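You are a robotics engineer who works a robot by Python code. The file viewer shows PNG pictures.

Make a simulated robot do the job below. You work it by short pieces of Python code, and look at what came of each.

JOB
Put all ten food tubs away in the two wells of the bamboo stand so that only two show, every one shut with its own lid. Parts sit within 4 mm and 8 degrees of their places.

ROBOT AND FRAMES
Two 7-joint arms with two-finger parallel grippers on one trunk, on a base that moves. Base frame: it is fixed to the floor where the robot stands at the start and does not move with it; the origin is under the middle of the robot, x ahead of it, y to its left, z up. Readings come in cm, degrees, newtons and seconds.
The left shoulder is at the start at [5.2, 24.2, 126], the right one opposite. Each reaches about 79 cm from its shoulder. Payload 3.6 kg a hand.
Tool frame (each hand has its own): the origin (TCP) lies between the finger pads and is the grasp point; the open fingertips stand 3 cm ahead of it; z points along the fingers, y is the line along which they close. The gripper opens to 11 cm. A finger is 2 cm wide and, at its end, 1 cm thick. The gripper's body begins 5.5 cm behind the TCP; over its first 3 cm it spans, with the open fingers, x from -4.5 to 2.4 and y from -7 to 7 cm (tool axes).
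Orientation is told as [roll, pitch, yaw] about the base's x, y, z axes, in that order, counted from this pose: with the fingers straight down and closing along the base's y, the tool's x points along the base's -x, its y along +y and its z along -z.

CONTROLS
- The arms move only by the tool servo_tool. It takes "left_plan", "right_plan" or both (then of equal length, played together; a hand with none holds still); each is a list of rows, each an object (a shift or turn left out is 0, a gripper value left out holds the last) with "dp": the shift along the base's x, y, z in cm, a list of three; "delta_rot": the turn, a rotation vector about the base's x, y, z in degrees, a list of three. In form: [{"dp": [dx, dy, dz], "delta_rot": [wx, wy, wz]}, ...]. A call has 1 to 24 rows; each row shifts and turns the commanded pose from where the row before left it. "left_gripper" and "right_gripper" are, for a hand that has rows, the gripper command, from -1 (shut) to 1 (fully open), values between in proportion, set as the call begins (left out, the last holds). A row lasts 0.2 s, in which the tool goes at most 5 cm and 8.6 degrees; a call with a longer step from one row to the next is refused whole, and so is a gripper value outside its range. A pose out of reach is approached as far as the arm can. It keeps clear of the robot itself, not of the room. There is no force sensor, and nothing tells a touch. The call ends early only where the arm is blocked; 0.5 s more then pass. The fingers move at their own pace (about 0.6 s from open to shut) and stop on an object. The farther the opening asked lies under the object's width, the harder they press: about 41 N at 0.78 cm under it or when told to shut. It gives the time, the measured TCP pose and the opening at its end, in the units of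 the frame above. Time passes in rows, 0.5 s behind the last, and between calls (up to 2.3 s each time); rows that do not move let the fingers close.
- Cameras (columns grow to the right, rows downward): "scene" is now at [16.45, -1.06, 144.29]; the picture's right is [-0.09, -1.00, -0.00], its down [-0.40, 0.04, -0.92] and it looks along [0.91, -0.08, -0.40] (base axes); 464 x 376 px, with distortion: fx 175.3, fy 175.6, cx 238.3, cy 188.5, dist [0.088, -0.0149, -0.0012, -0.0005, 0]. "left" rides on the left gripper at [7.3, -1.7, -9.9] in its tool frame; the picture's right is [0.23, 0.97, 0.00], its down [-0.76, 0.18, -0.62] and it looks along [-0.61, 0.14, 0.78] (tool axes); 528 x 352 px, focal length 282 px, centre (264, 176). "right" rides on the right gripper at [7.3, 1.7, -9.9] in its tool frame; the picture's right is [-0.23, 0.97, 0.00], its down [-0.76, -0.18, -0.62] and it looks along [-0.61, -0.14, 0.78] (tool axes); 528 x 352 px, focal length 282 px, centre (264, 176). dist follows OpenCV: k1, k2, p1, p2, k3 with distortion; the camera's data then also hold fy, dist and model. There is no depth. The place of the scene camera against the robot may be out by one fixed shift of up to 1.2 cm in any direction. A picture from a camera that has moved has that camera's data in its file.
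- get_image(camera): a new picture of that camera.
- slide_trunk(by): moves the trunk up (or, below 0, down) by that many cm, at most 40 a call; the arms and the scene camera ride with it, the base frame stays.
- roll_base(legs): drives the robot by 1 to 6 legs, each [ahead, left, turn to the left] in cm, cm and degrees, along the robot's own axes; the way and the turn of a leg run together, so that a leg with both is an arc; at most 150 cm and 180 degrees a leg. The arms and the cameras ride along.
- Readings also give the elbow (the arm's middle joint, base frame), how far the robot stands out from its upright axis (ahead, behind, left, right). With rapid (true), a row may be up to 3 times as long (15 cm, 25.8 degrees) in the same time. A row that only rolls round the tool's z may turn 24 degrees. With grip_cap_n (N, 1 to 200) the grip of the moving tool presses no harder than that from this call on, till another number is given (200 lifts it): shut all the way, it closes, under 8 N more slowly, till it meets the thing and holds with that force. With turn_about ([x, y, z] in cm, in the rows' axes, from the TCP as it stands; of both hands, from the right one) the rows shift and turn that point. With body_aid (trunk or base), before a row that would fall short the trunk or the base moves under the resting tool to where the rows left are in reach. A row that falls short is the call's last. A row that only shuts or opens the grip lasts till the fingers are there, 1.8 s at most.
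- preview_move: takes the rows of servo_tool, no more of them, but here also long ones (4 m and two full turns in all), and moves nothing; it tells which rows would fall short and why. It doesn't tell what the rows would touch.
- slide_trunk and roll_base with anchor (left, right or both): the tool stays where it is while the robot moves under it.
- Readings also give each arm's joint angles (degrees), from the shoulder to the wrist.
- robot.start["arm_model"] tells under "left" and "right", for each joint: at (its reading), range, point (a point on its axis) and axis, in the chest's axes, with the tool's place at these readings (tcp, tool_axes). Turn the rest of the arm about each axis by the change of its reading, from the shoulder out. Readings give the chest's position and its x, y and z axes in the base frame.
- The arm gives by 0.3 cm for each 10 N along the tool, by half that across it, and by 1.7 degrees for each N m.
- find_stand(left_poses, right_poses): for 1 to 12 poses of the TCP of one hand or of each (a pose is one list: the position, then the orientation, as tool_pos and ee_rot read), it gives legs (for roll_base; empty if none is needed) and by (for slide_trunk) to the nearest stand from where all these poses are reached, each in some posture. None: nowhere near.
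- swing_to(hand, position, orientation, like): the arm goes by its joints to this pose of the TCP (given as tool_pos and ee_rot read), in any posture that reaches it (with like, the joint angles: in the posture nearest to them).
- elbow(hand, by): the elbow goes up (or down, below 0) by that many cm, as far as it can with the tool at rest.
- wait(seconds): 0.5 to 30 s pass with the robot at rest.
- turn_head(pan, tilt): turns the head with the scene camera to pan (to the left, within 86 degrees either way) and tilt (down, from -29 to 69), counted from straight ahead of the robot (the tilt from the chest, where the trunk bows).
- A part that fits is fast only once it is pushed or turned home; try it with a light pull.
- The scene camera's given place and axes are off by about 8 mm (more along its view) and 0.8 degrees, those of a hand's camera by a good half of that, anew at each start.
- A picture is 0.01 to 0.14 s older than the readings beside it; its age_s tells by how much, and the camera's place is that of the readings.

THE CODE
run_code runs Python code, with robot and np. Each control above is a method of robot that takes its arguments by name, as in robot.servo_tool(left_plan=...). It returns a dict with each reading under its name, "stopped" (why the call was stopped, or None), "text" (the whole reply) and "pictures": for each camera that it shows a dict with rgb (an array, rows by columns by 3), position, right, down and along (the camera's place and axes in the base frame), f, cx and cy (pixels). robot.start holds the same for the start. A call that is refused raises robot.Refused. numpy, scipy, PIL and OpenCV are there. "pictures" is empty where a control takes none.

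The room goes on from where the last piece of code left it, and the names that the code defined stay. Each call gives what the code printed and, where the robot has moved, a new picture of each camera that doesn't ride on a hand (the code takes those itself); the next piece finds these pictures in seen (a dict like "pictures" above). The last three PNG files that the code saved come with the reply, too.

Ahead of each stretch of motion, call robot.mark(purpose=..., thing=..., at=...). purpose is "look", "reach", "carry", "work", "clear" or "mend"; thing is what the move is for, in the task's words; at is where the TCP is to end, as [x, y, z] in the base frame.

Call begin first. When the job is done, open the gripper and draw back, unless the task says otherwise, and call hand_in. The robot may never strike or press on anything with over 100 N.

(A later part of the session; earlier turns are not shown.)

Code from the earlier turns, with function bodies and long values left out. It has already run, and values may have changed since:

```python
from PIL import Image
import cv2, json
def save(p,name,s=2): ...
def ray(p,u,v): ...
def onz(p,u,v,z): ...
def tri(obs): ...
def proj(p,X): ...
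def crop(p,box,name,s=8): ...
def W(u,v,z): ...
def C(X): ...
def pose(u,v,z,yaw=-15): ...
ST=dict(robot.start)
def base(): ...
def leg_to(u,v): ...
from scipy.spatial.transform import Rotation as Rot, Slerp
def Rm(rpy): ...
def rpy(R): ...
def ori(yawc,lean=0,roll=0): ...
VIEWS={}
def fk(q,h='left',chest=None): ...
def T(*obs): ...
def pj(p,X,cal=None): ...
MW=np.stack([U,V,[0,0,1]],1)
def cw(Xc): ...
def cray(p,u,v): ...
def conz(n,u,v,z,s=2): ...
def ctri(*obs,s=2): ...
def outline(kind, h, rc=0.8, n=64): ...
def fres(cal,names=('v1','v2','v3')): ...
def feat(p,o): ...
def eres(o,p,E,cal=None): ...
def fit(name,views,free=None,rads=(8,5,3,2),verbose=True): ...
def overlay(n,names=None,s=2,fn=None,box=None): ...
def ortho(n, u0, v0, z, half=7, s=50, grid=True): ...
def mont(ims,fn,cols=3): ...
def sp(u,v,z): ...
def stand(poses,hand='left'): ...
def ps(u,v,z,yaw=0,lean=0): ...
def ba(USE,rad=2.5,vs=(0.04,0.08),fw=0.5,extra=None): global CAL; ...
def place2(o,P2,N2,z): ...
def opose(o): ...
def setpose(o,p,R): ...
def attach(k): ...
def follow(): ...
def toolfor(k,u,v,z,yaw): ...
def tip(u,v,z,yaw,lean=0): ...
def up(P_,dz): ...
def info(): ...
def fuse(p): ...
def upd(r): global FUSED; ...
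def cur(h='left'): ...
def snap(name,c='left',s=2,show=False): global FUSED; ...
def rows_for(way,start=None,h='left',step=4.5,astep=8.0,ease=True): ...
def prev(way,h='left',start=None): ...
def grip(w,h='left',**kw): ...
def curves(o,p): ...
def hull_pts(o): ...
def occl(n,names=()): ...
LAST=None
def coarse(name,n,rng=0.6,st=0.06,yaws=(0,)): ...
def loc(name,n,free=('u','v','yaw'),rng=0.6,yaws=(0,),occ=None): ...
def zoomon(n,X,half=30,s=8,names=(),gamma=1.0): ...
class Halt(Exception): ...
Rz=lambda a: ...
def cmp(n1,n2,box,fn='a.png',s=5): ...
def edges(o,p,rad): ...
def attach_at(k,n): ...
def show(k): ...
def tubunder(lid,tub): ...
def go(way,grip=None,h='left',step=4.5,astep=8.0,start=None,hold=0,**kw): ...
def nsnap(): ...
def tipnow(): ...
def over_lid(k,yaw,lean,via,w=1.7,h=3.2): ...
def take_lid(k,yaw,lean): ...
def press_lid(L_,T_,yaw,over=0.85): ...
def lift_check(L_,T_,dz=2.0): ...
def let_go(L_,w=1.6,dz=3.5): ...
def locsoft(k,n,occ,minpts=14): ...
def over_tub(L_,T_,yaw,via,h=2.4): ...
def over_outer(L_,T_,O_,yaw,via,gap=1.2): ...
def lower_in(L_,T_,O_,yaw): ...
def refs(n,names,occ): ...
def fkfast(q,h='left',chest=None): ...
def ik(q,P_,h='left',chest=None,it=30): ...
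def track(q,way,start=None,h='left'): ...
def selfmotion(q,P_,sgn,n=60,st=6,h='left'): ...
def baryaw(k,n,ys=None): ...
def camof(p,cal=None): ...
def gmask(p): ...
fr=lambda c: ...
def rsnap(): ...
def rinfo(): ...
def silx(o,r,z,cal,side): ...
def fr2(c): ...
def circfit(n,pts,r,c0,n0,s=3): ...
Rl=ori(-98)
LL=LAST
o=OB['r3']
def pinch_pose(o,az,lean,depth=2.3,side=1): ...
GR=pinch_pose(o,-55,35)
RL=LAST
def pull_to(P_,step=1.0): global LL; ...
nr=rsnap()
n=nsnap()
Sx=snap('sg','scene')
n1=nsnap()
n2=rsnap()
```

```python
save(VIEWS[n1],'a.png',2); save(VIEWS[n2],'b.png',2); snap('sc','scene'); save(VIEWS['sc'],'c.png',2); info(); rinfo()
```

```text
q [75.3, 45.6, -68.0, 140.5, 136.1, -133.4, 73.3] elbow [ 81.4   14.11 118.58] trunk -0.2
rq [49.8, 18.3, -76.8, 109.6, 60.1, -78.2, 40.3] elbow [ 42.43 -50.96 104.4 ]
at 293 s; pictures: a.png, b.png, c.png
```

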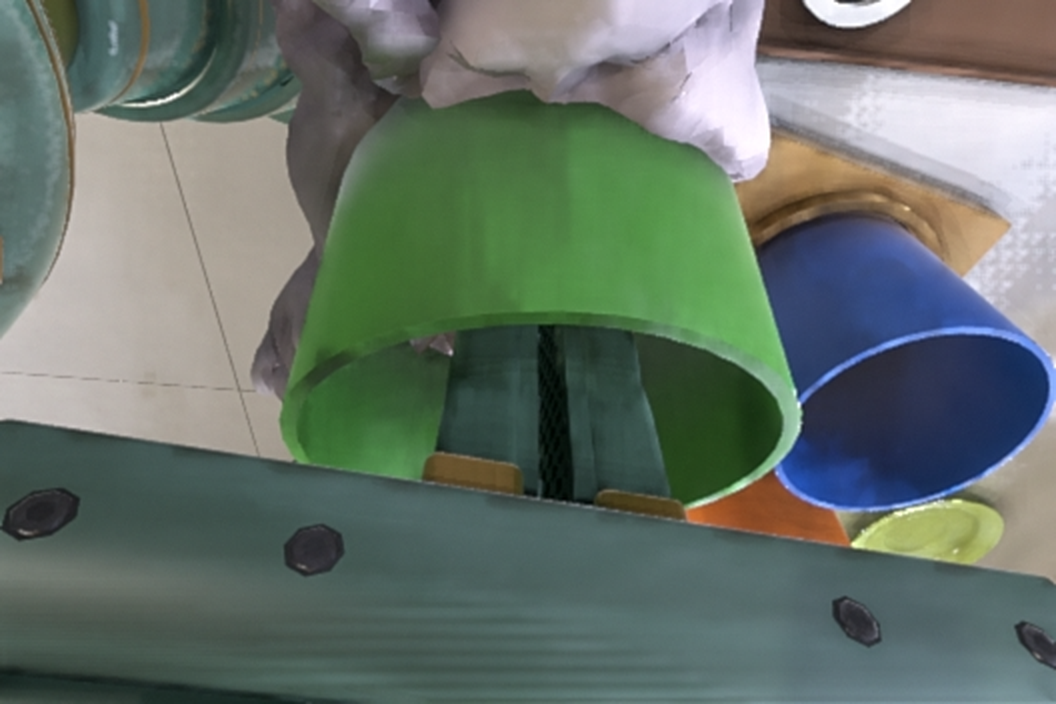

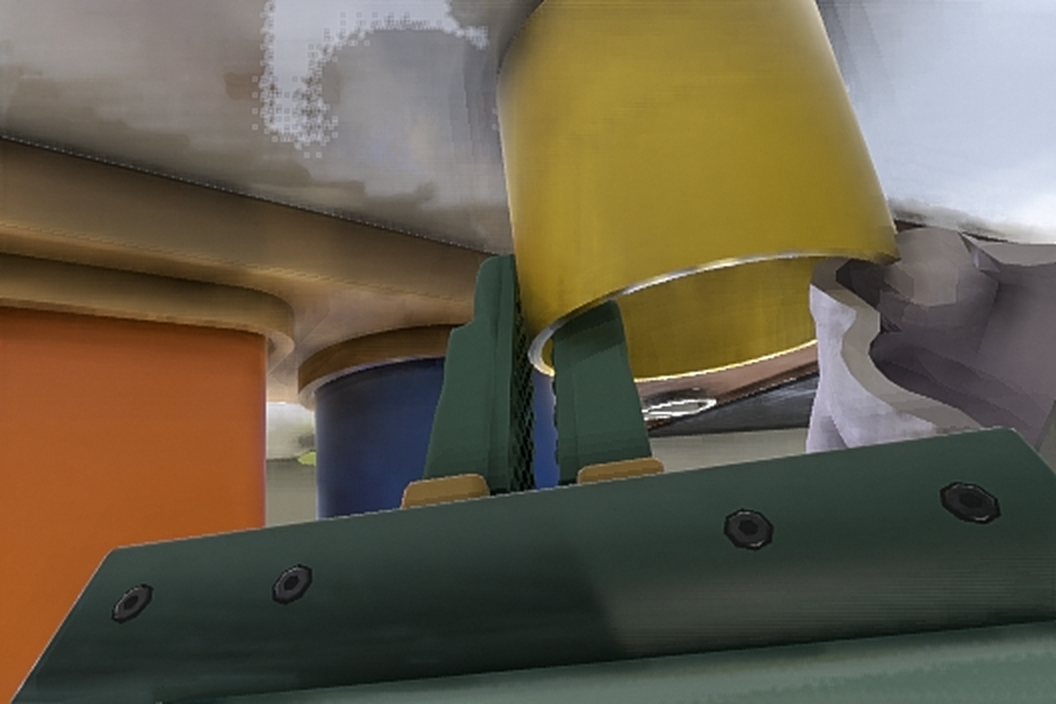

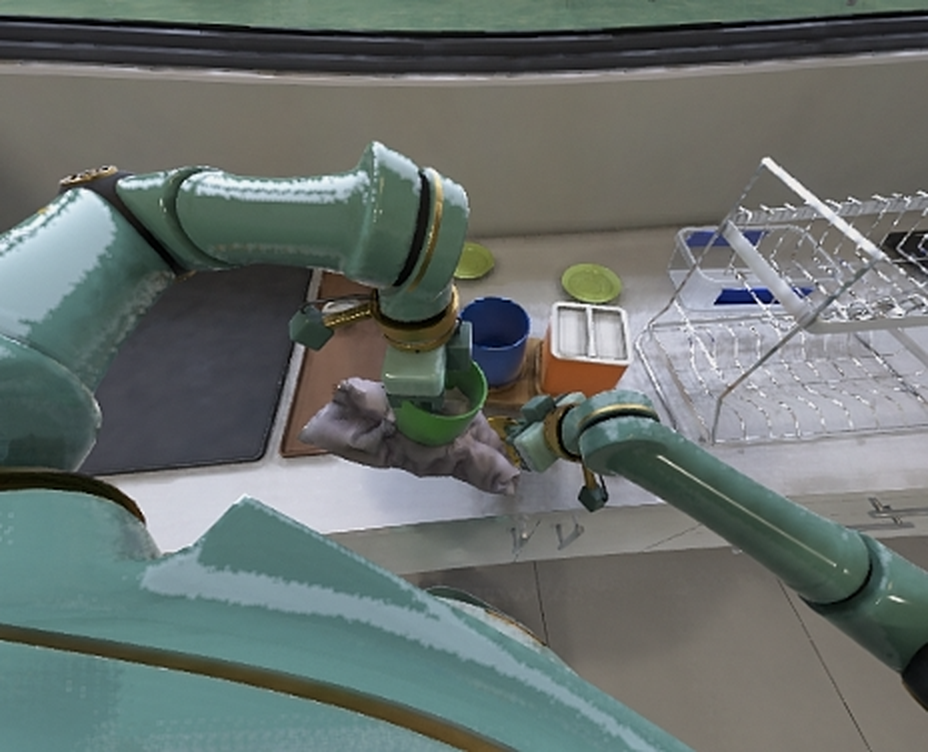

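```python
robot.mark(purpose='mend',thing='cloth caught on the yellow round tub',at=list(W(68.8,-9,111)))
print(pull_to((W(68.8,-9,111),Rl),1.0))
n2=rsnap(); save(VIEWS[n2],'b.png',2); n1=nsnap(); save(VIEWS[n1],'a.png',2); snap('sc','scene'); crop(VIEWS['sc'],(120,130,340,280),'c.png',4)
```

```text
at [ 68.97  -9.03 111.22] err [ 0.17 -0.03  0.22] 0.22 w 0.3 t 294.7
   right err [-0.06 -0.12  0.02] [ 0.26 -0.01  0.17] w 0.66
0.27731623254951043
at 296 s; pictures: scene, b.png, a.png, c.png
```

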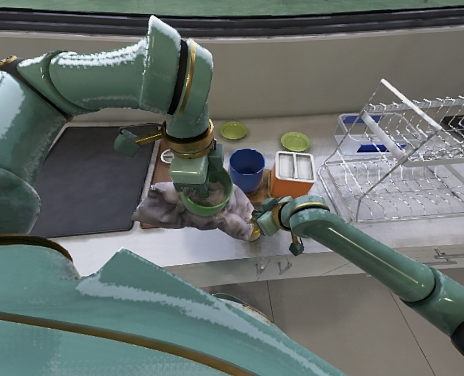

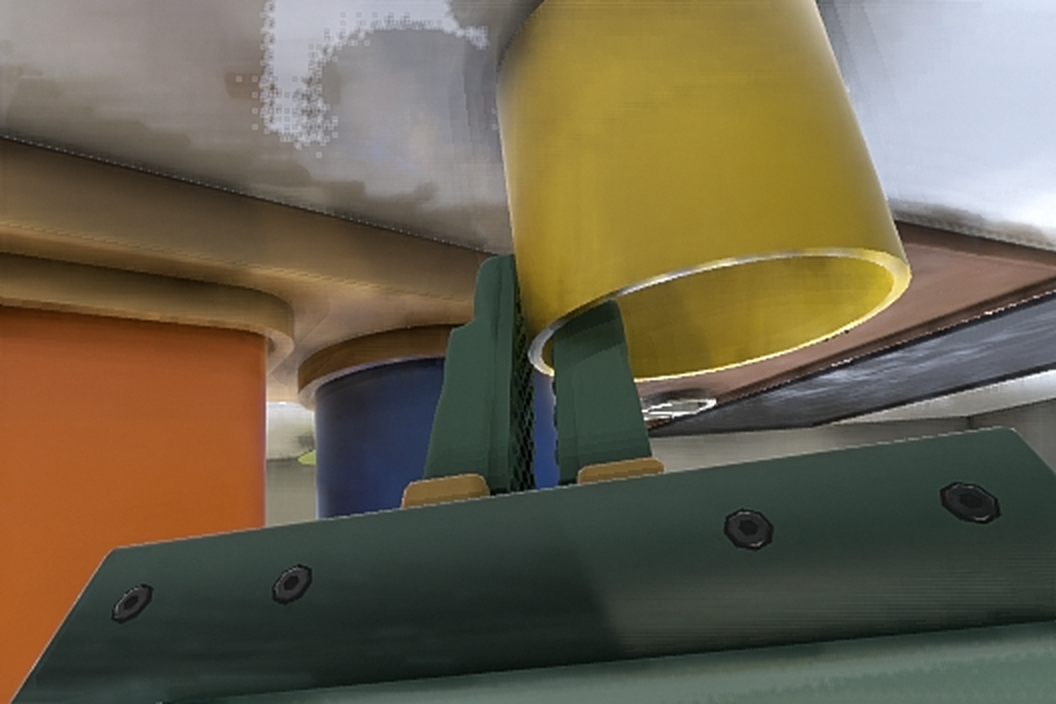

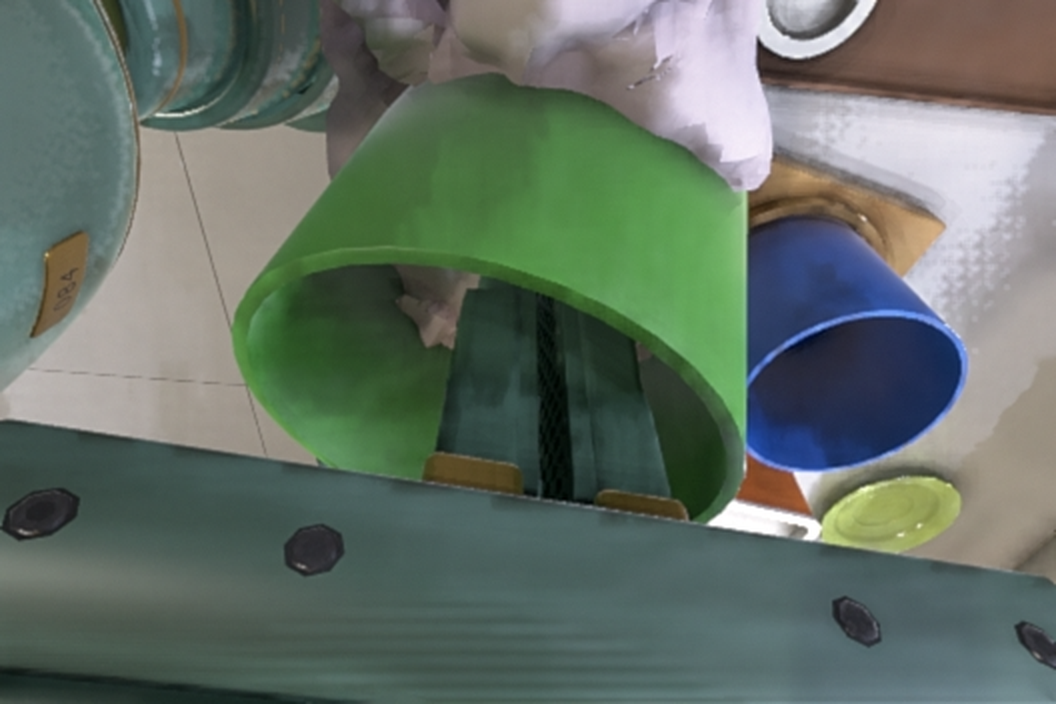

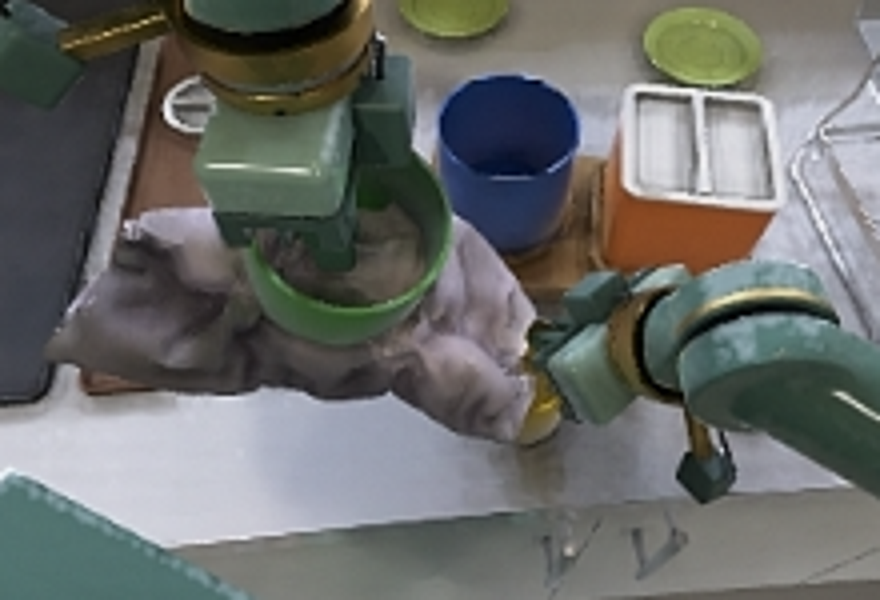

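```python
pts=[(240,335),(258,298),(300,268),(380,255),(450,260),(520,280),(600,316),(670,362),(718,415),(738,462),(728,503),(250,378),(285,430),(320,460)]
c,nn,e=circfit(n1,pts,4.75,[68,-9,112],[0,0,1],s=2);print(c,nn,e)
c,nn,e=circfit(n1,pts,4.75,[68,-10,112],[-0.3,-0.2,1],s=2);print(c,nn,e)
print(tipnow())
crop(VIEWS['sc'],(150,140,270,250),'c.png',8)
```

```text
[ 67.85 -10.46 112.68] [-0.23 -0.22  0.95] 0.9013824990620867
[ 67.85 -10.46 112.68] [-0.23 -0.22  0.95] 0.9020497603258402
[ 68.92  -9.01 108.23]
at 296 s; pictures: c.png
```

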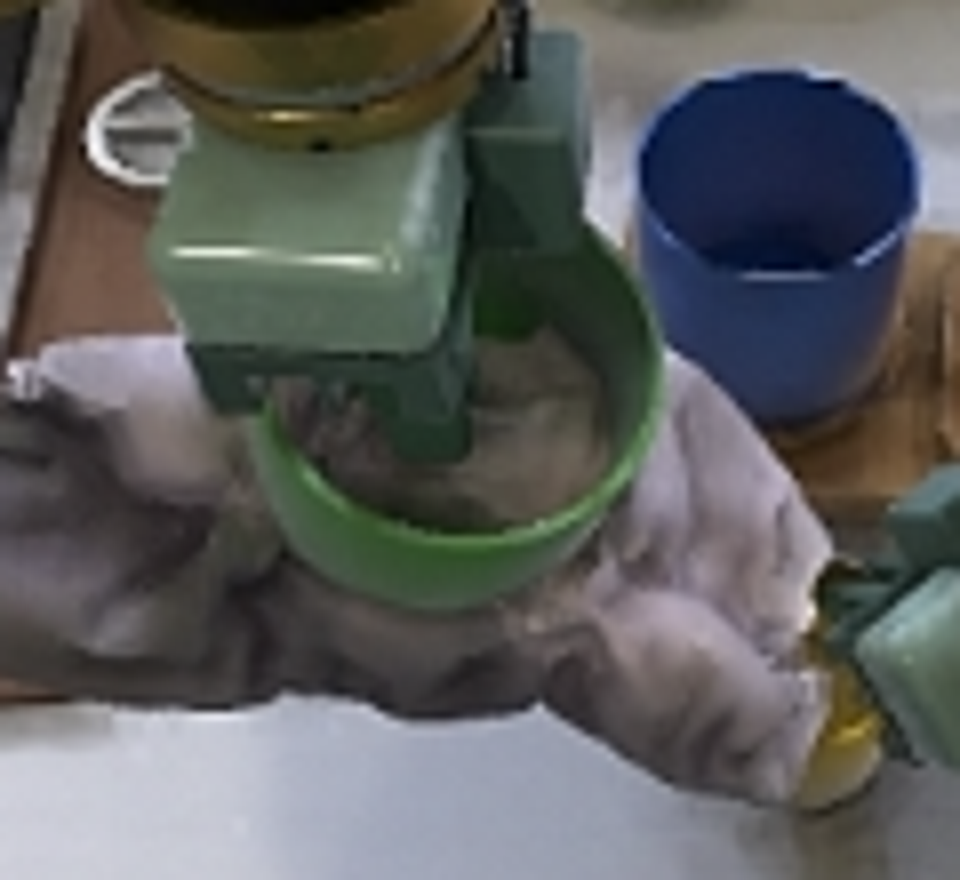

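```python
az=np.radians(2);ax=MW@np.array([-np.sin(az),np.cos(az),0])
Rl2=Rot.from_rotvec(ax*np.radians(18)).as_matrix()@ori(-140)
Tl=(W(67,-3,95.5)-3*Rl2[:,2],Rl2)
mid=(W(68,-4,106),Rot.from_rotvec(ax*np.radians(10)).as_matrix()@ori(-125))
print(prev([mid,Tl],'left'))
o4={'u':67,'v':-3,'z':100.3,'h':4.75}
Pp=pinch_pose(o4,-50,55);Pre=(Pp[0]-7*Pp[1][:,2],Pp[1])
print(C(Pp[0]),C(Pre[0]))
b1=(RL[0]-4.5*RL[1][:,2],RL[1])
print(prev([b1,Pre,Pp],'right'))
```

```text
left hand would fall short: row 1, 2, 3 (row 1: joint 4 at its end (1 is at the shoulder); short by 2.0 cm and 7.0 degrees; another posture of the arm reaches the last pose; with body_aid the robot looks for a place from which the rows are in reach)
[69.36 -7.09 99.72] [ 64.97 -10.77 103.74]
right hand would fall short: row 3, 4 (row 3: the arm would meet the robot's body; short by 4.6 cm and 5.0 degrees; another posture of the arm reaches the last pose; with body_aid the robot looks for a place from which the rows are in reach)
at 296 s; pictures: scene
```

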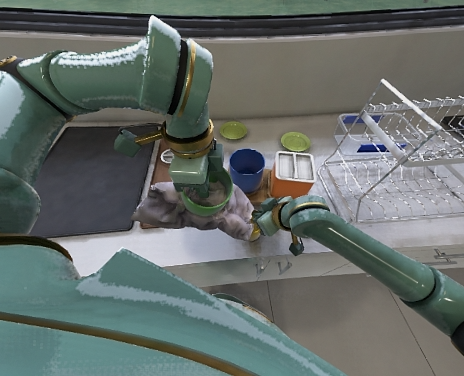

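```python
Tl=(W(70,-5,95.5)-3*Rl2[:,2],Rl2)
mid=(W(70.5,-6.5,107),Rot.from_rotvec(ax*np.radians(10)).as_matrix()@ori(-125))
print(prev([mid,Tl],'left'))
o4={'u':70,'v':-5,'z':100.3,'h':4.75}
for azp,ln in [(-50,55),(-50,45),(-40,55),(-30,55)]:
    Pp=pinch_pose(o4,azp,ln);Pre=(Pp[0]-7*Pp[1][:,2],Pp[1])
    print(azp,ln,C(Pp[0]),C(Pre[0]),prev([b1,Pre,Pp],'right'))
```

```text
every row is in reach
-50 55 [72.36 -9.09 99.72] [ 67.97 -12.77 103.74] every row is in reach
-50 45 [ 72.24  -9.19 100.12] [ 68.45 -12.37 105.07] every row is in reach
-40 55 [73.04 -8.61 99.72] [ 69.35 -13.01 103.74] every row is in reach
-30 55 [73.62 -8.03 99.72] [ 70.75 -13.   103.74] every row is in reach
at 296 s; pictures: scene
```

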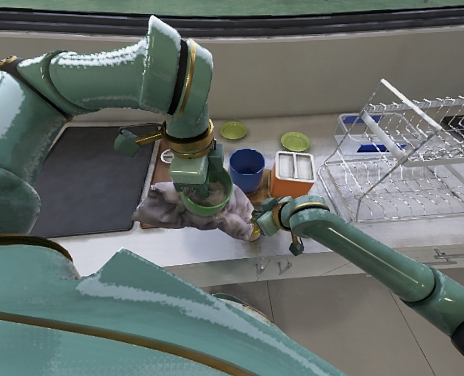

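```python
robot.mark(purpose='mend',thing='green round tub caught in the cloth',at=Tl[0].tolist())
go([mid,Tl],start=LL,step=2.5,astep=6,hold=1);LL=LAST;info()
robot.mark(purpose='clear',thing='yellow round tub',at=b1[0].tolist())
grip(2.6,h='right');go([b1],h='right',start=RL,step=2.0);RL=LAST;rinfo()
n1=nsnap();n2=rsnap();save(VIEWS[n1],'a.png',2);save(VIEWS[n2],'b.png',2);snap('sc','scene');crop(VIEWS['sc'],(130,140,320,280),'c.png',5)
```

```text
at [71.03 -4.87 98.37] err [0.1  0.1  0.02] 0.24 w 0.3 t 298.2
q [36.9, 56.9, -43.1, 132.0, 128.7, -127.8, -0.5] elbow [ 74.07  23.64 110.88] trunk -0.2
grip 2.57 [ 70.63 -23.5   91.92] [0.3, -35.0, 20.0]
at [ 68.5  -24.84  95.75] err [-0.12  0.    0.16] 0.36 w 2.57 t 300.9
rq [51.6, 22.5, -74.4, 118.6, 65.4, -84.8, 45.0] elbow [ 41.44 -53.12 105.65]
at 301 s; pictures: scene, a.png, b.png, c.png
```

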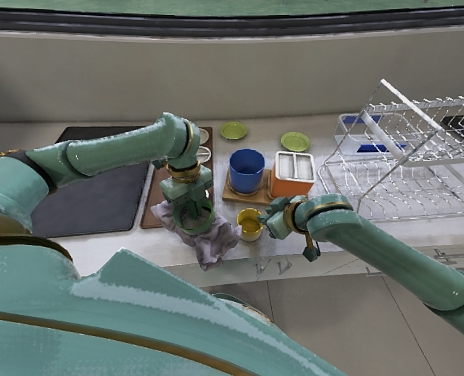

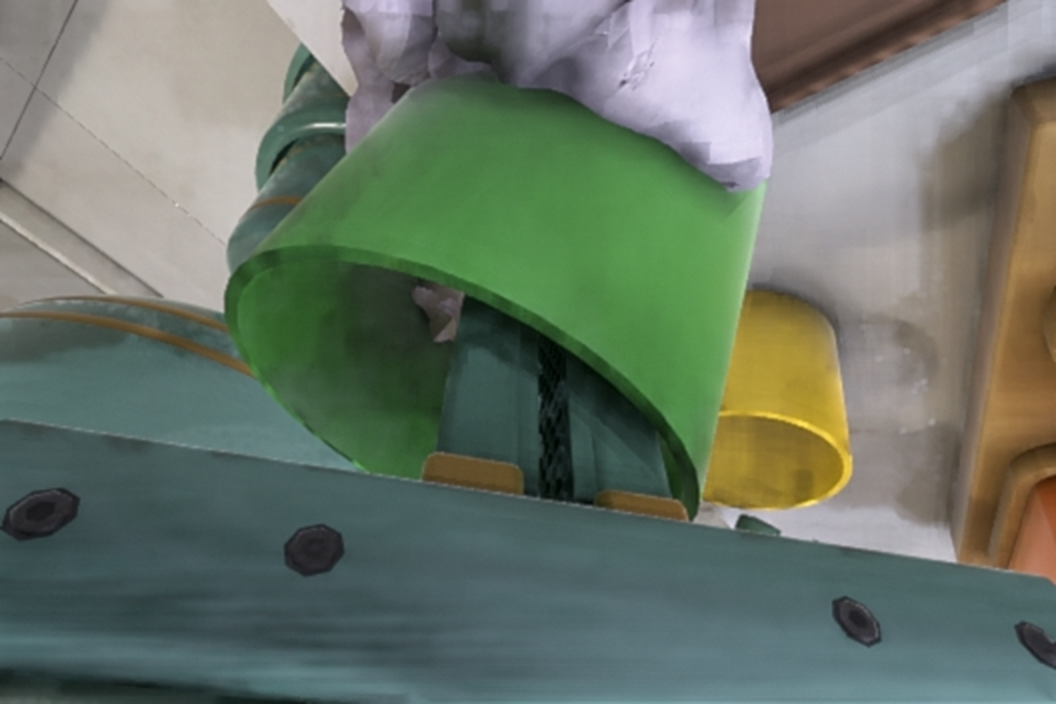

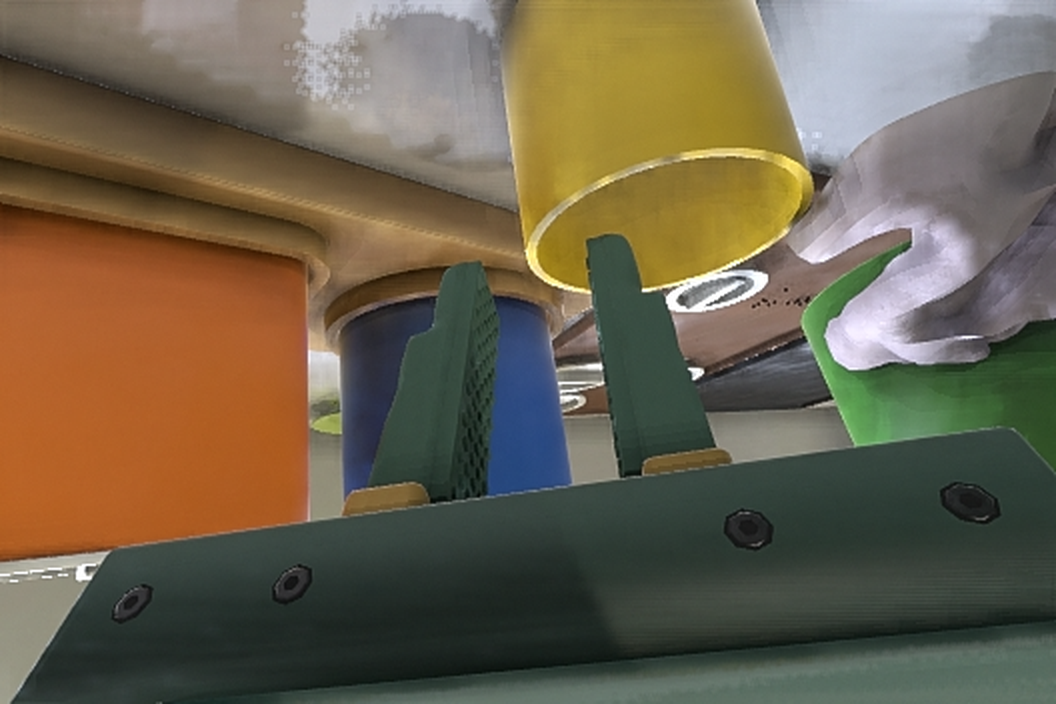

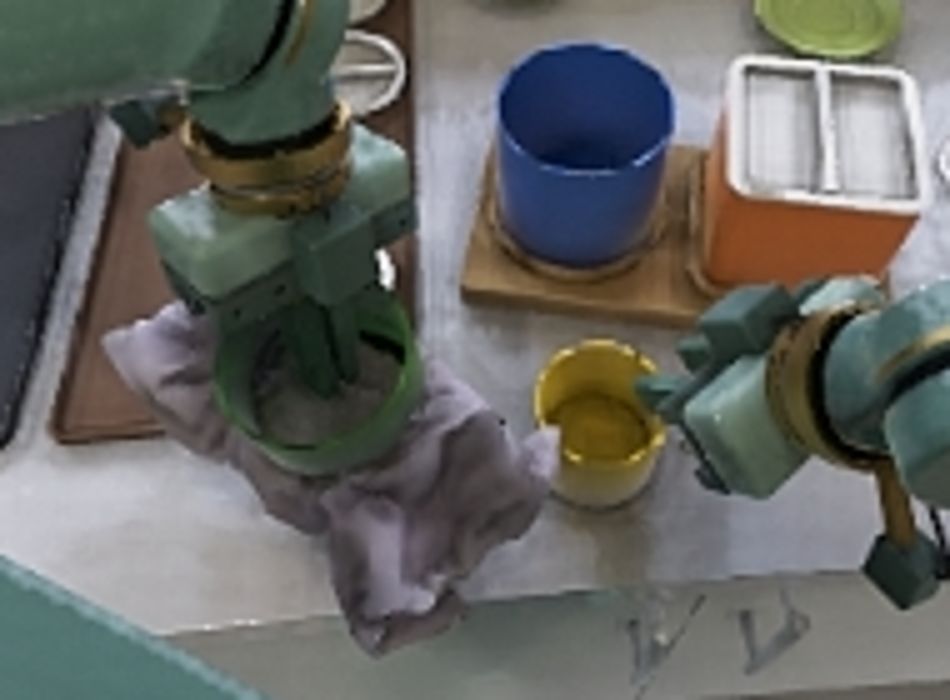

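```python
pts=[(232,315),(240,280),(275,256),(330,251),(400,264),(470,290),(550,335),(620,385),(670,435),(694,485),(695,515),(250,368),(290,413),(355,465)]
c,nn,e=circfit(n1,pts,4.75,[69,-5,100],[0,0,1],s=2);print(c,nn,e)
a=np.cross(nn,[1,0,0]);a/=np.linalg.norm(a);b=np.cross(nn,a);t=np.linspace(0,2*np.pi,60)
ring=c+4.75*(np.outer(np.cos(t),a)+np.outer(np.sin(t),b))
def draw(n,Xs,fn,s=2,box=None):
    p=VIEWS[n];im=cv2.resize(p['rgb'],None,fx=s,fy=s,interpolation=cv2.INTER_CUBIC)
    for q in pj(p,cw(Xs))*s-0.5:
        if abs(q).max()<9000: cv2.circle(im,(int(q[0]),int(q[1])),2,(255,0,255),-1)
    if box: im=im[box[1]*s:box[3]*s,box[0]*s:box[2]*s]
    Image.fromarray(im).save(fn)
draw(n2,np.r_[ring,ring-8.65*nn],'b.png')
draw('sc',np.r_[ring],'c.png',s=8,box=(145,170,260,275))
```

```text
[ 69.28  -4.93 100.3 ] [-0.14  0.05  0.99] 1.2205738870697884
at 301 s; pictures: b.png, c.png
```

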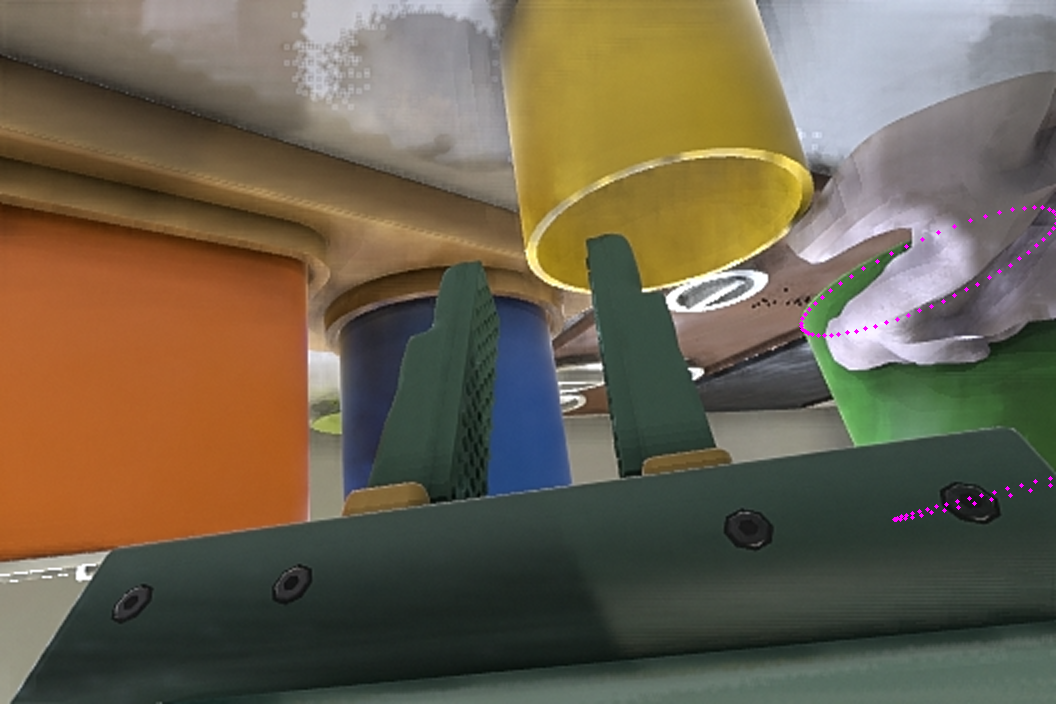

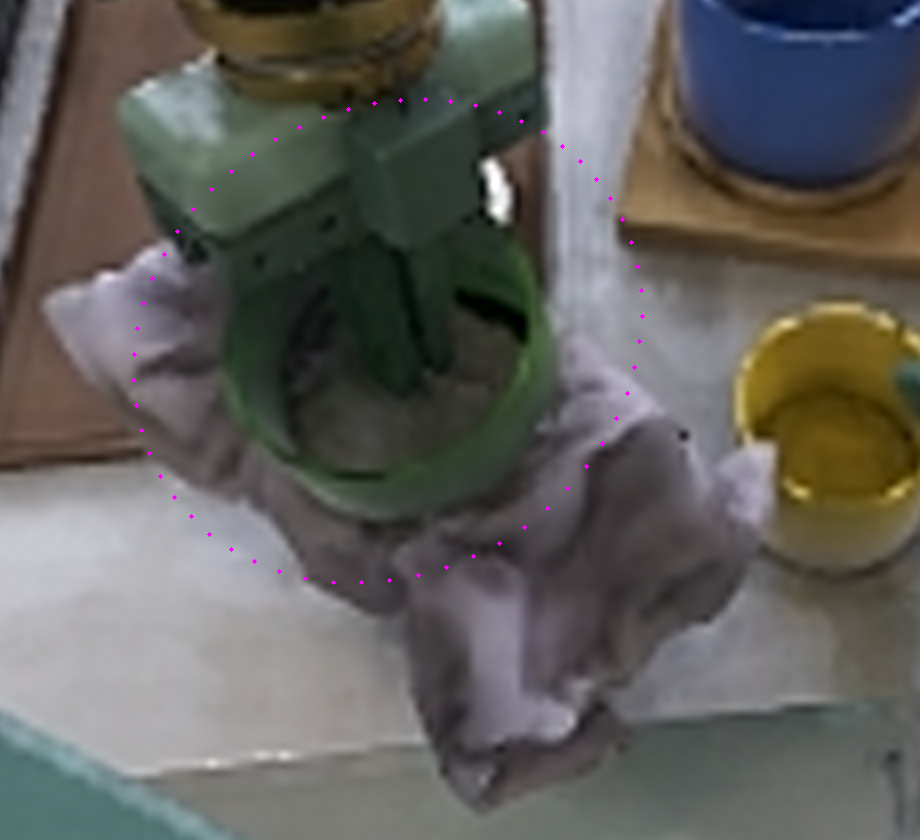

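```python
def oncyl(n,x,y,c,nn,r=4.9,s=2):
    o,d=cray(VIEWS[n],x/s,y/s);o1=C(o);d=C(o+d)-o1;o=o1-c
    op=o-nn*(o@nn);dp=d-nn*(d@nn);A=dp@dp;B=op@dp;D=B*B-A*(op@op-r*r)
    if D<0: return None
    t=(-B-np.sqrt(D))/A;X=o+t*d;Xp=X-nn*(X@nn);return round(float(np.degrees(np.arctan2(Xp[1],Xp[0])))),round(float(X@nn),1)
for q in [(410,90),(450,82),(500,83),(560,92),(640,128),(700,160),(735,188),(760,185)]: print('L',q,oncyl(n1,*q,c,nn))
for q in [(830,340),(860,370),(910,240),(990,350),(1040,322)]: print('R',q,oncyl(n2,*q,c,nn))
print(C(camof(VIEWS[n1])[0]),C(camof(VIEWS[n2])[0]))
crop(VIEWS[n2],(380,20,528,230),'b.png',5)
```

```text
L (410, 90) None
L (450, 82) (74, -4.9)
L (500, 83) (60, -4.6)
L (560, 92) (47, -4.6)
L (640, 128) (29, -4.7)
L (700, 160) (14, -5.1)
L (735, 188) (2, -5.5)
L (760, 185) (-8, -6.9)
R (830, 340) (-69, -7.0)
R (860, 370) (-77, -5.4)
R (910, 240) (-119, -8.8)
R (990, 350) (-123, -4.3)
R (1040, 322) (-141, -4.6)
[ 77.53   0.87 105.54] [ 58.04 -30.44  99.39]
at 301 s; pictures: b.png
```

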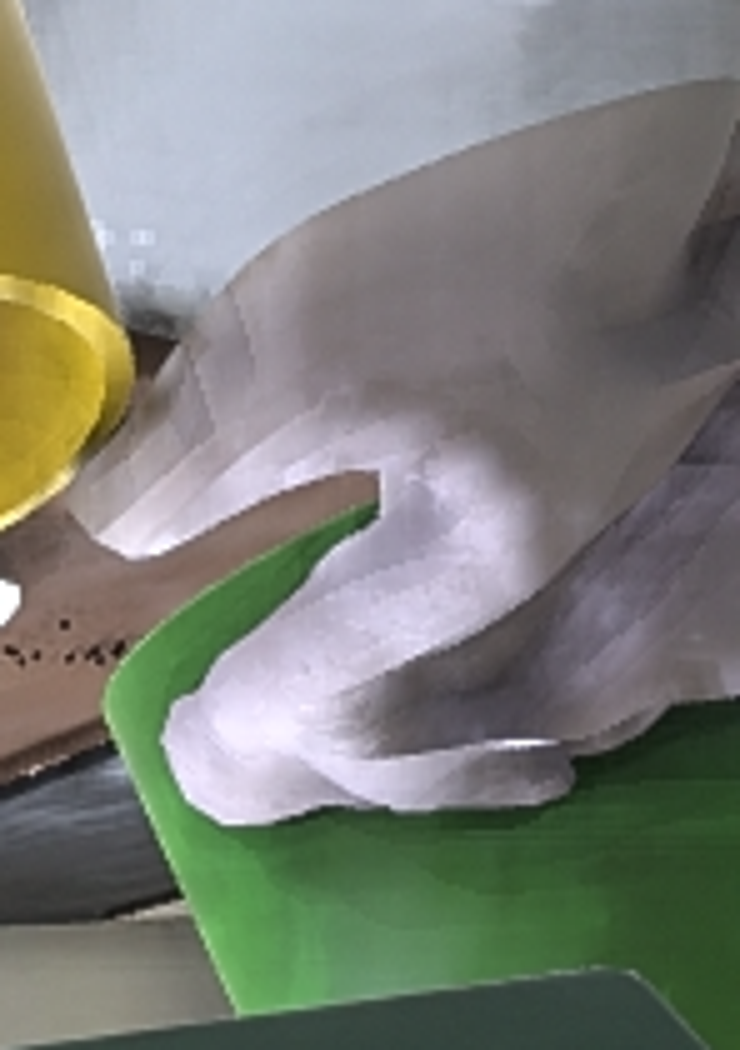

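```python
from scipy.spatial import cKDTree
def boxpts(x,y,z,st=0.35):
    g=[np.linspace(a,b,max(2,int((b-a)/st)+1)) for a,b in(x,y,z)];P=np.array(np.meshgrid(*g)).reshape(3,-1).T
    m=np.zeros(len(P),bool)
    for i,(a,b) in enumerate((x,y,z)): m|=(P[:,i]==a)|(P[:,i]==b)
    return P[m]
def handpts(P,w):
    F=[]
    for sg in(1,-1):
        for z0,z1,th in[(1,3,1.0),(-2,1,1.35),(-5.5,-2,1.7)]:
            ys=sorted([sg*w/2,sg*(w/2+th)]);F.append(boxpts((-1,1),ys,(z0,z1),0.25))
    B=[boxpts((-2.4,2.4),(-7,7),(-13,-5.5),0.5),boxpts((-4.5,-2.4),(-2.2,2.2),(-11,-5.5),0.5),boxpts((-3.5,3.5),(-3.5,3.5),(-22,-13),0.8)]
    f=lambda X:np.array([C(x) for x in [np.zeros(3)]])*0+(P[0]+np.vstack(X)@P[1].T)@MW
    return f(F),f(B)
def tubpinch(c,nn,az,lean,depth=2.0,sh=None,out=0.0):
    Q=Rot.align_vectors([nn],[[0,0,1]])[0].as_matrix();a=np.radians(az);b=a+np.pi/2
    sh=0.5*depth*np.tan(np.radians(lean)) if sh is None else sh;r=4.65+out
    t=c+Q@np.array([r*np.cos(a)+sh*np.cos(b),r*np.sin(a)+sh*np.sin(b),-depth]);R=MW@Q@MW.T@ori(az+90,lean)
    return W(*t)-3*R[:,2],R
Lf,Lb=handpts(cur(),0.3);tf,tb=cKDTree(Lf),cKDTree(Lb)
for azp in(-45,-55,-62):
  for ln in(45,55,62):
    for sh in (0.5,None):
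        Pp=tubpinch(c,nn,azp,ln,sh=sh,out=0.2);f,b=handpts(Pp,2.4)
        print(azp,ln,sh,'ff %.1f fb %.1f bf %.1f bb %.1f'%(tf.query(f)[0].min(),tb.query(f)[0].min(),tf.query(b)[0].min(),tb.query(b)[0].min()))
```

```text
-45 45 0.5 ff 0.0 fb 1.3 bf 5.7 bb 1.5
-45 45 None ff 0.0 fb 1.0 bf 5.3 bb 1.0
-45 55 0.5 ff 0.1 fb 1.8 bf 6.5 bb 2.8
-45 55 None ff 0.1 fb 1.3 bf 5.8 bb 1.9
-45 62 0.5 ff 0.0 fb 2.1 bf 7.2 bb 3.6
-45 62 None ff 0.0 fb 1.5 bf 5.9 bb 2.3
-55 45 0.5 ff 0.1 fb 2.1 bf 5.9 bb 2.0
-55 45 None ff 0.0 fb 1.7 bf 5.6 bb 1.5
-55 55 0.5 ff 0.1 fb 2.6 bf 6.9 bb 3.3
-55 55 None ff 0.1 fb 2.0 bf 6.1 bb 2.4
-55 62 0.5 ff 0.1 fb 2.8 bf 7.5 bb 4.0
-55 62 None ff 0.0 fb 2.1 bf 6.3 bb 2.8
-62 45 0.5 ff 0.2 fb 2.4 bf 6.1 bb 2.2
-62 45 None ff 0.1 fb 2.1 bf 5.7 bb 1.8
-62 55 0.5 ff 0.2 fb 3.1 bf 7.0 bb 3.5
-62 55 None ff 0.1 fb 2.5 bf 6.2 bb 2.6
-62 62 0.5 ff 0.2 fb 3.2 bf 7.6 bb 4.2
-62 62 None ff 0.1 fb 2.5 bf 6.3 bb 3.0
at 301 s; pictures: none, as the robot has not moved
```

```python
def wallclear(f,c,nn):
    X=f-c;h=X@nn;r=np.linalg.norm(X-np.outer(h,nn),axis=1)
    return np.hypot(np.maximum(np.abs(r-4.75)-0.15,0),np.maximum(h,0)).min()
res=[]
for azp in(-50,-58,-66):
  for ln in(30,36,42,48):
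    for dp_ in(1.3,1.7):
        a=np.radians(ln);sh=0.5*(dp_*np.tan(a)+1/np.cos(a)-np.cos(a))
        for out in(0.1,0.3,0.5):
            Pp=tubpinch(c,nn,azp,ln,depth=dp_,sh=sh,out=out);f,b=handpts(Pp,2.0)
            res.append((azp,ln,dp_,round(sh,2),out,*[round(float(x),2) for x in(wallclear(f,c,nn),tf.query(f)[0].min(),tb.query(f)[0].min(),tb.query(b)[0].min())]))
res.sort(key=lambda r:-min(r[5]*1.5,r[6],r[7]/1.5,r[8]/1.5))
for r in res[:14]: print(r)
```

```text
(-66, 30, 1.3, np.float64(0.52), 0.3, 0.41, 0.35, 0.8, 0.57)
(-66, 30, 1.3, np.float64(0.52), 0.5, 0.22, 0.43, 0.8, 0.57)
(-66, 36, 1.7, np.float64(0.83), 0.3, 0.32, 0.33, 1.35, 1.02)
(-66, 36, 1.3, np.float64(0.69), 0.5, 0.19, 0.32, 1.23, 1.31)
(-66, 30, 1.3, np.float64(0.52), 0.1, 0.59, 0.27, 0.78, 0.48)
(-66, 36, 1.7, np.float64(0.83), 0.1, 0.49, 0.26, 1.35, 0.93)
(-66, 30, 1.7, np.float64(0.64), 0.5, 0.19, 0.51, 0.9, 0.37)
(-66, 36, 1.3, np.float64(0.69), 0.1, 0.54, 0.23, 1.24, 1.16)
(-66, 30, 1.7, np.float64(0.64), 0.1, 0.55, 0.29, 0.88, 0.34)
(-66, 42, 1.7, np.float64(1.07), 0.1, 0.41, 0.22, 1.73, 1.53)
(-66, 36, 1.7, np.float64(0.83), 0.5, 0.14, 0.41, 1.36, 1.06)
(-66, 42, 1.3, np.float64(0.89), 0.5, 0.14, 0.26, 1.58, 1.95)
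(-66, 36, 1.3, np.float64(0.69), 0.3, 0.37, 0.21, 1.24, 1.23)
(-66, 42, 1.7, np.float64(1.07), 0.3, 0.24, 0.2, 1.71, 1.61)
at 301 s; pictures: none, as the robot has not moved
```

```python
def tilted(azd,deg,R):
    a=np.radians(azd);return Rot.from_rotvec(MW@np.array([-np.sin(a),np.cos(a),0])*np.radians(deg)).as_matrix()@R
Rl3=tilted(75,22,ori(-140));Tl=(W(72,-6,95.5)-3*Rl3[:,2],Rl3)
robot.mark(purpose='mend',thing='green round tub caught in the cloth',at=Tl[0].tolist())
go([Tl],start=LL,step=2.5,astep=6,hold=2);LL=LAST;info()
n1=nsnap();n2=rsnap();save(VIEWS[n1],'a.png',2);save(VIEWS[n2],'b.png',2);snap('sc','scene');crop(VIEWS['sc'],(130,140,320,280),'c.png',5)
```

```text
at [72.34 -4.83 98.32] err [0.04 0.08 0.04] 0.36 w 0.3 t 303.0
q [5.1, 58.0, -11.9, 141.2, 103.1, -106.2, -25.3] elbow [ 67.02  29.05 108.73] trunk -0.0
at 304 s; pictures: scene, a.png, b.png, c.png
```

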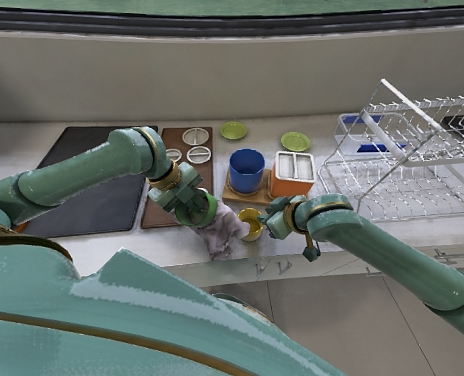

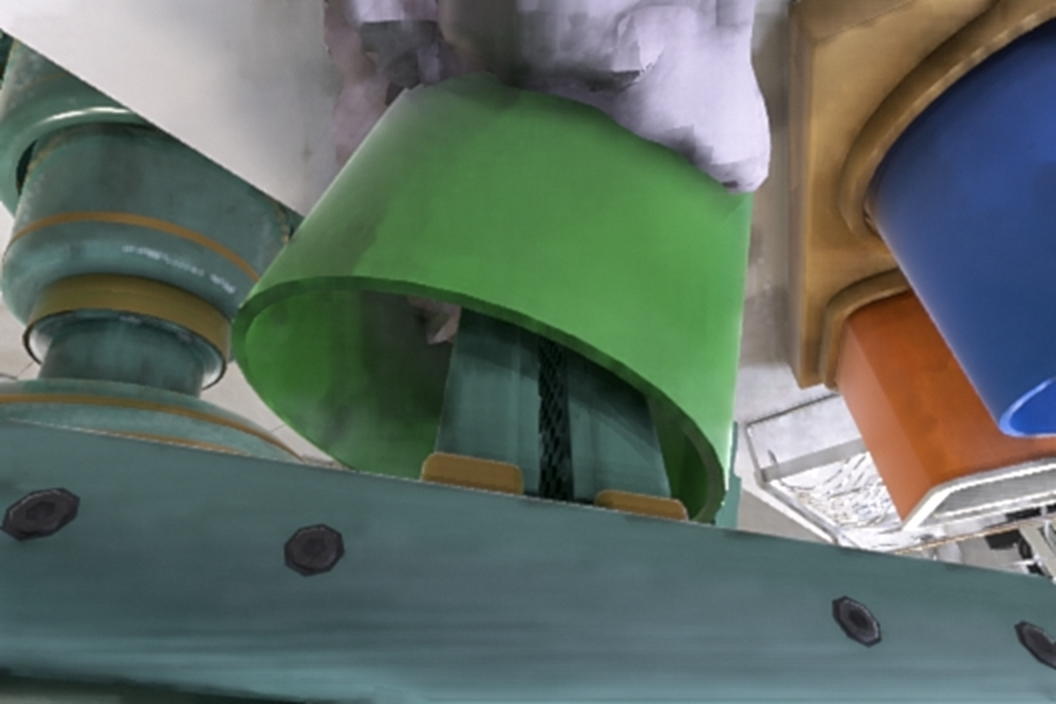

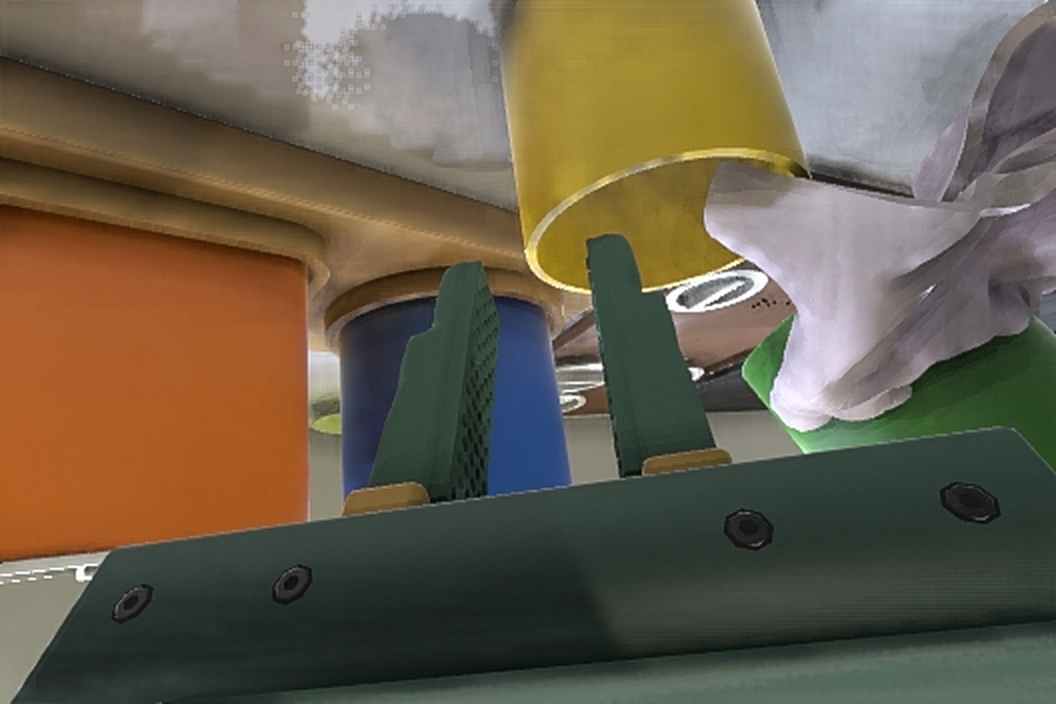

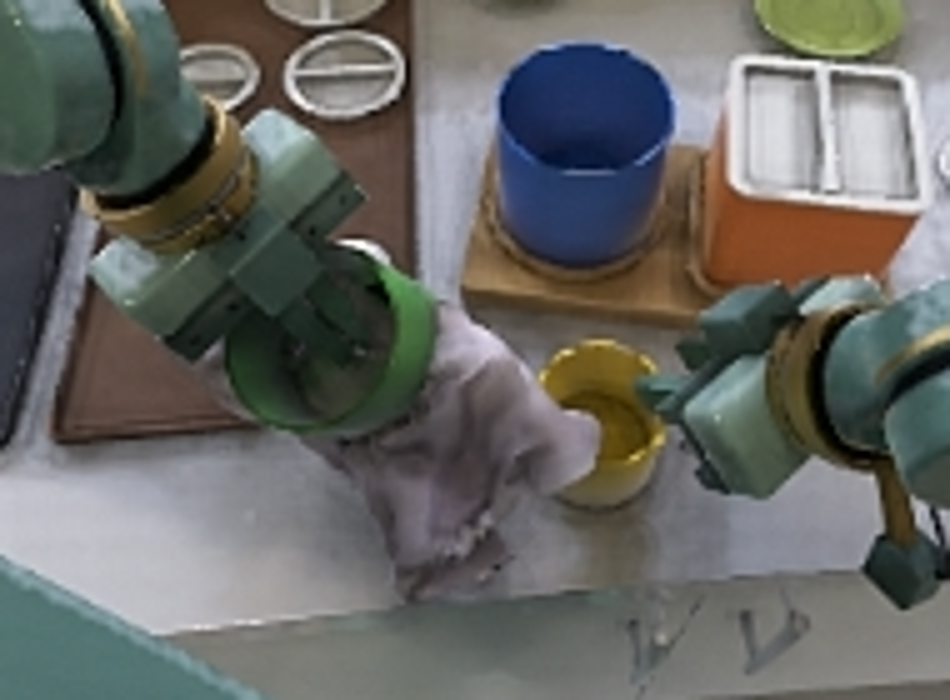

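```python
pts=[(238,340),(246,312),(285,290),(350,283),(420,290),(490,311),(560,343),(630,385),(685,430),(713,475),(712,510),(252,385),(290,425),(350,465)]
c,nn,e=circfit(n1,pts,4.75,[70,-5,100],[-0.2,0.2,1],s=2);print(c,nn,e)
Lf,Lb=handpts(cur(),0.3);tf,tb=cKDTree(Lf),cKDTree(Lb)
res=[]
for azp in(-50,-58,-66):
  for ln in(30,36,42,48):
    for dp_ in(1.5,1.9):
        a=np.radians(ln);sh=0.5*(dp_*np.tan(a)+1/np.cos(a)-np.cos(a))
        for out in(0.1,0.3):
            Pp=tubpinch(c,nn,azp,ln,depth=dp_,sh=sh,out=out);f,b=handpts(Pp,2.0)
            res.append((azp,ln,dp_,round(float(sh),2),out,*[round(float(x),2) for x in(wallclear(f,c,nn),tf.query(f)[0].min(),tb.query(f)[0].min(),tb.query(b)[0].min())]))
res.sort(key=lambda r:-min(r[5]*1.5,r[6],r[7]/1.5,r[8]/1.5))
for r in res[:14]: print(r)
a=np.cross(nn,[1,0,0]);a/=np.linalg.norm(a);b=np.cross(nn,a);ring=c+4.75*(np.outer(np.cos(t),a)+np.outer(np.sin(t),b))
draw(n2,np.r_[ring,ring-8.65*nn],'b.png')
```

```text
[70.45 -4.69 99.81] [-0.3   0.3   0.91] 1.1700714252419813
(-66, 36, 1.5, 0.76, 0.1, 0.51, 0.74, 1.63, 1.51)
(-66, 36, 1.9, 0.9, 0.1, 0.46, 0.75, 1.75, 1.26)
(-66, 42, 1.5, 0.98, 0.1, 0.45, 0.63, 2.04, 2.13)
(-66, 30, 1.5, 0.58, 0.3, 0.39, 0.95, 1.23, 0.91)
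(-66, 30, 1.5, 0.58, 0.1, 0.57, 0.75, 1.19, 0.84)
(-66, 42, 1.9, 1.16, 0.1, 0.37, 0.74, 2.17, 1.83)
(-58, 36, 1.9, 0.9, 0.1, 0.46, 0.51, 1.53, 0.98)
(-66, 36, 1.5, 0.76, 0.3, 0.34, 0.86, 1.66, 1.59)
(-66, 48, 1.5, 1.25, 0.1, 0.35, 0.51, 2.42, 2.63)
(-58, 36, 1.5, 0.76, 0.3, 0.34, 0.48, 1.41, 1.29)
(-66, 30, 1.9, 0.69, 0.3, 0.35, 0.96, 1.33, 0.7)
(-66, 30, 1.9, 0.69, 0.1, 0.53, 0.77, 1.28, 0.66)
(-58, 36, 1.9, 0.9, 0.3, 0.29, 0.58, 1.53, 1.0)
(-66, 36, 1.9, 0.9, 0.3, 0.29, 0.94, 1.78, 1.35)
at 304 s; pictures: b.png
```

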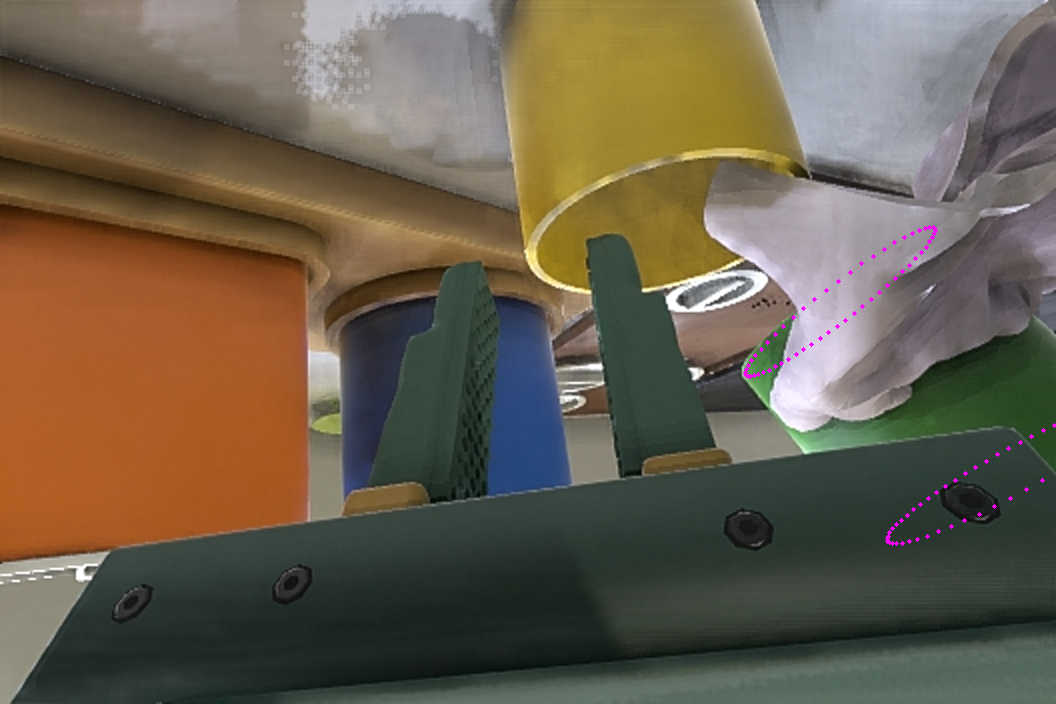

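```python
def tp_(azp=-62,ln=38,dp_=1.8,out=0.15):
    a=np.radians(ln);return tubpinch(c,nn,azp,ln,depth=dp_,sh=0.5*(dp_*np.tan(a)+1/np.cos(a)-np.cos(a)),out=out)
Pp=tp_();Pre=(Pp[0]-4.2*Pp[1][:,2],Pp[1])
via=(W(67,-19,105),Rot.from_matrix(RL[1]).as_matrix())
via=(via[0],(Rot.from_rotvec(0.5*Rot.from_matrix(Pp[1]@RL[1].T).as_rotvec())*Rot.from_matrix(RL[1])).as_matrix())
print(C(Pp[0]),C(Pre[0]));tx=prev([via,Pre,Pp],'right');print(tx)
for P_ in(via,Pre):
    f,b=handpts(P_,2.0);print(tf.query(f)[0].min(),tb.query(f)[0].min(),tb.query(b)[0].min(),wallclear(f,c,nn))
if 'every row' in tx:
    robot.mark(purpose='mend',thing='green round tub caught in the cloth',at=Pp[0].tolist())
    go([via,Pre],h='right',grip=2.0,start=RL,step=3.0,astep=6,hold=2);RL=LAST;rinfo()
    n1=nsnap();n2=rsnap();save(VIEWS[n1],'a.png',2);draw(n2,np.r_[ring,ring-8.65*nn],'b.png');snap('sc','scene');crop(VIEWS['sc'],(130,140,320,280),'c.png',5)
```

```text
[ 71.44  -8.9  102.15] [ 68.21  -9.19 104.81]
right hand would fall short: row 2, 3 (row 2: the arm would meet the robot's body; short by 9.7 cm and 13.0 degrees; the last pose is in reach with the trunk moved by 10.0 cm; with body_aid the robot looks for a place from which the rows are in reach)
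11.373072053989324 9.803744141316818 11.935524926898466 7.222091778684025
3.1993238851790884 1.7920878046155497 4.809878212208776 0.8984425355730511
at 304 s; pictures: scene
```

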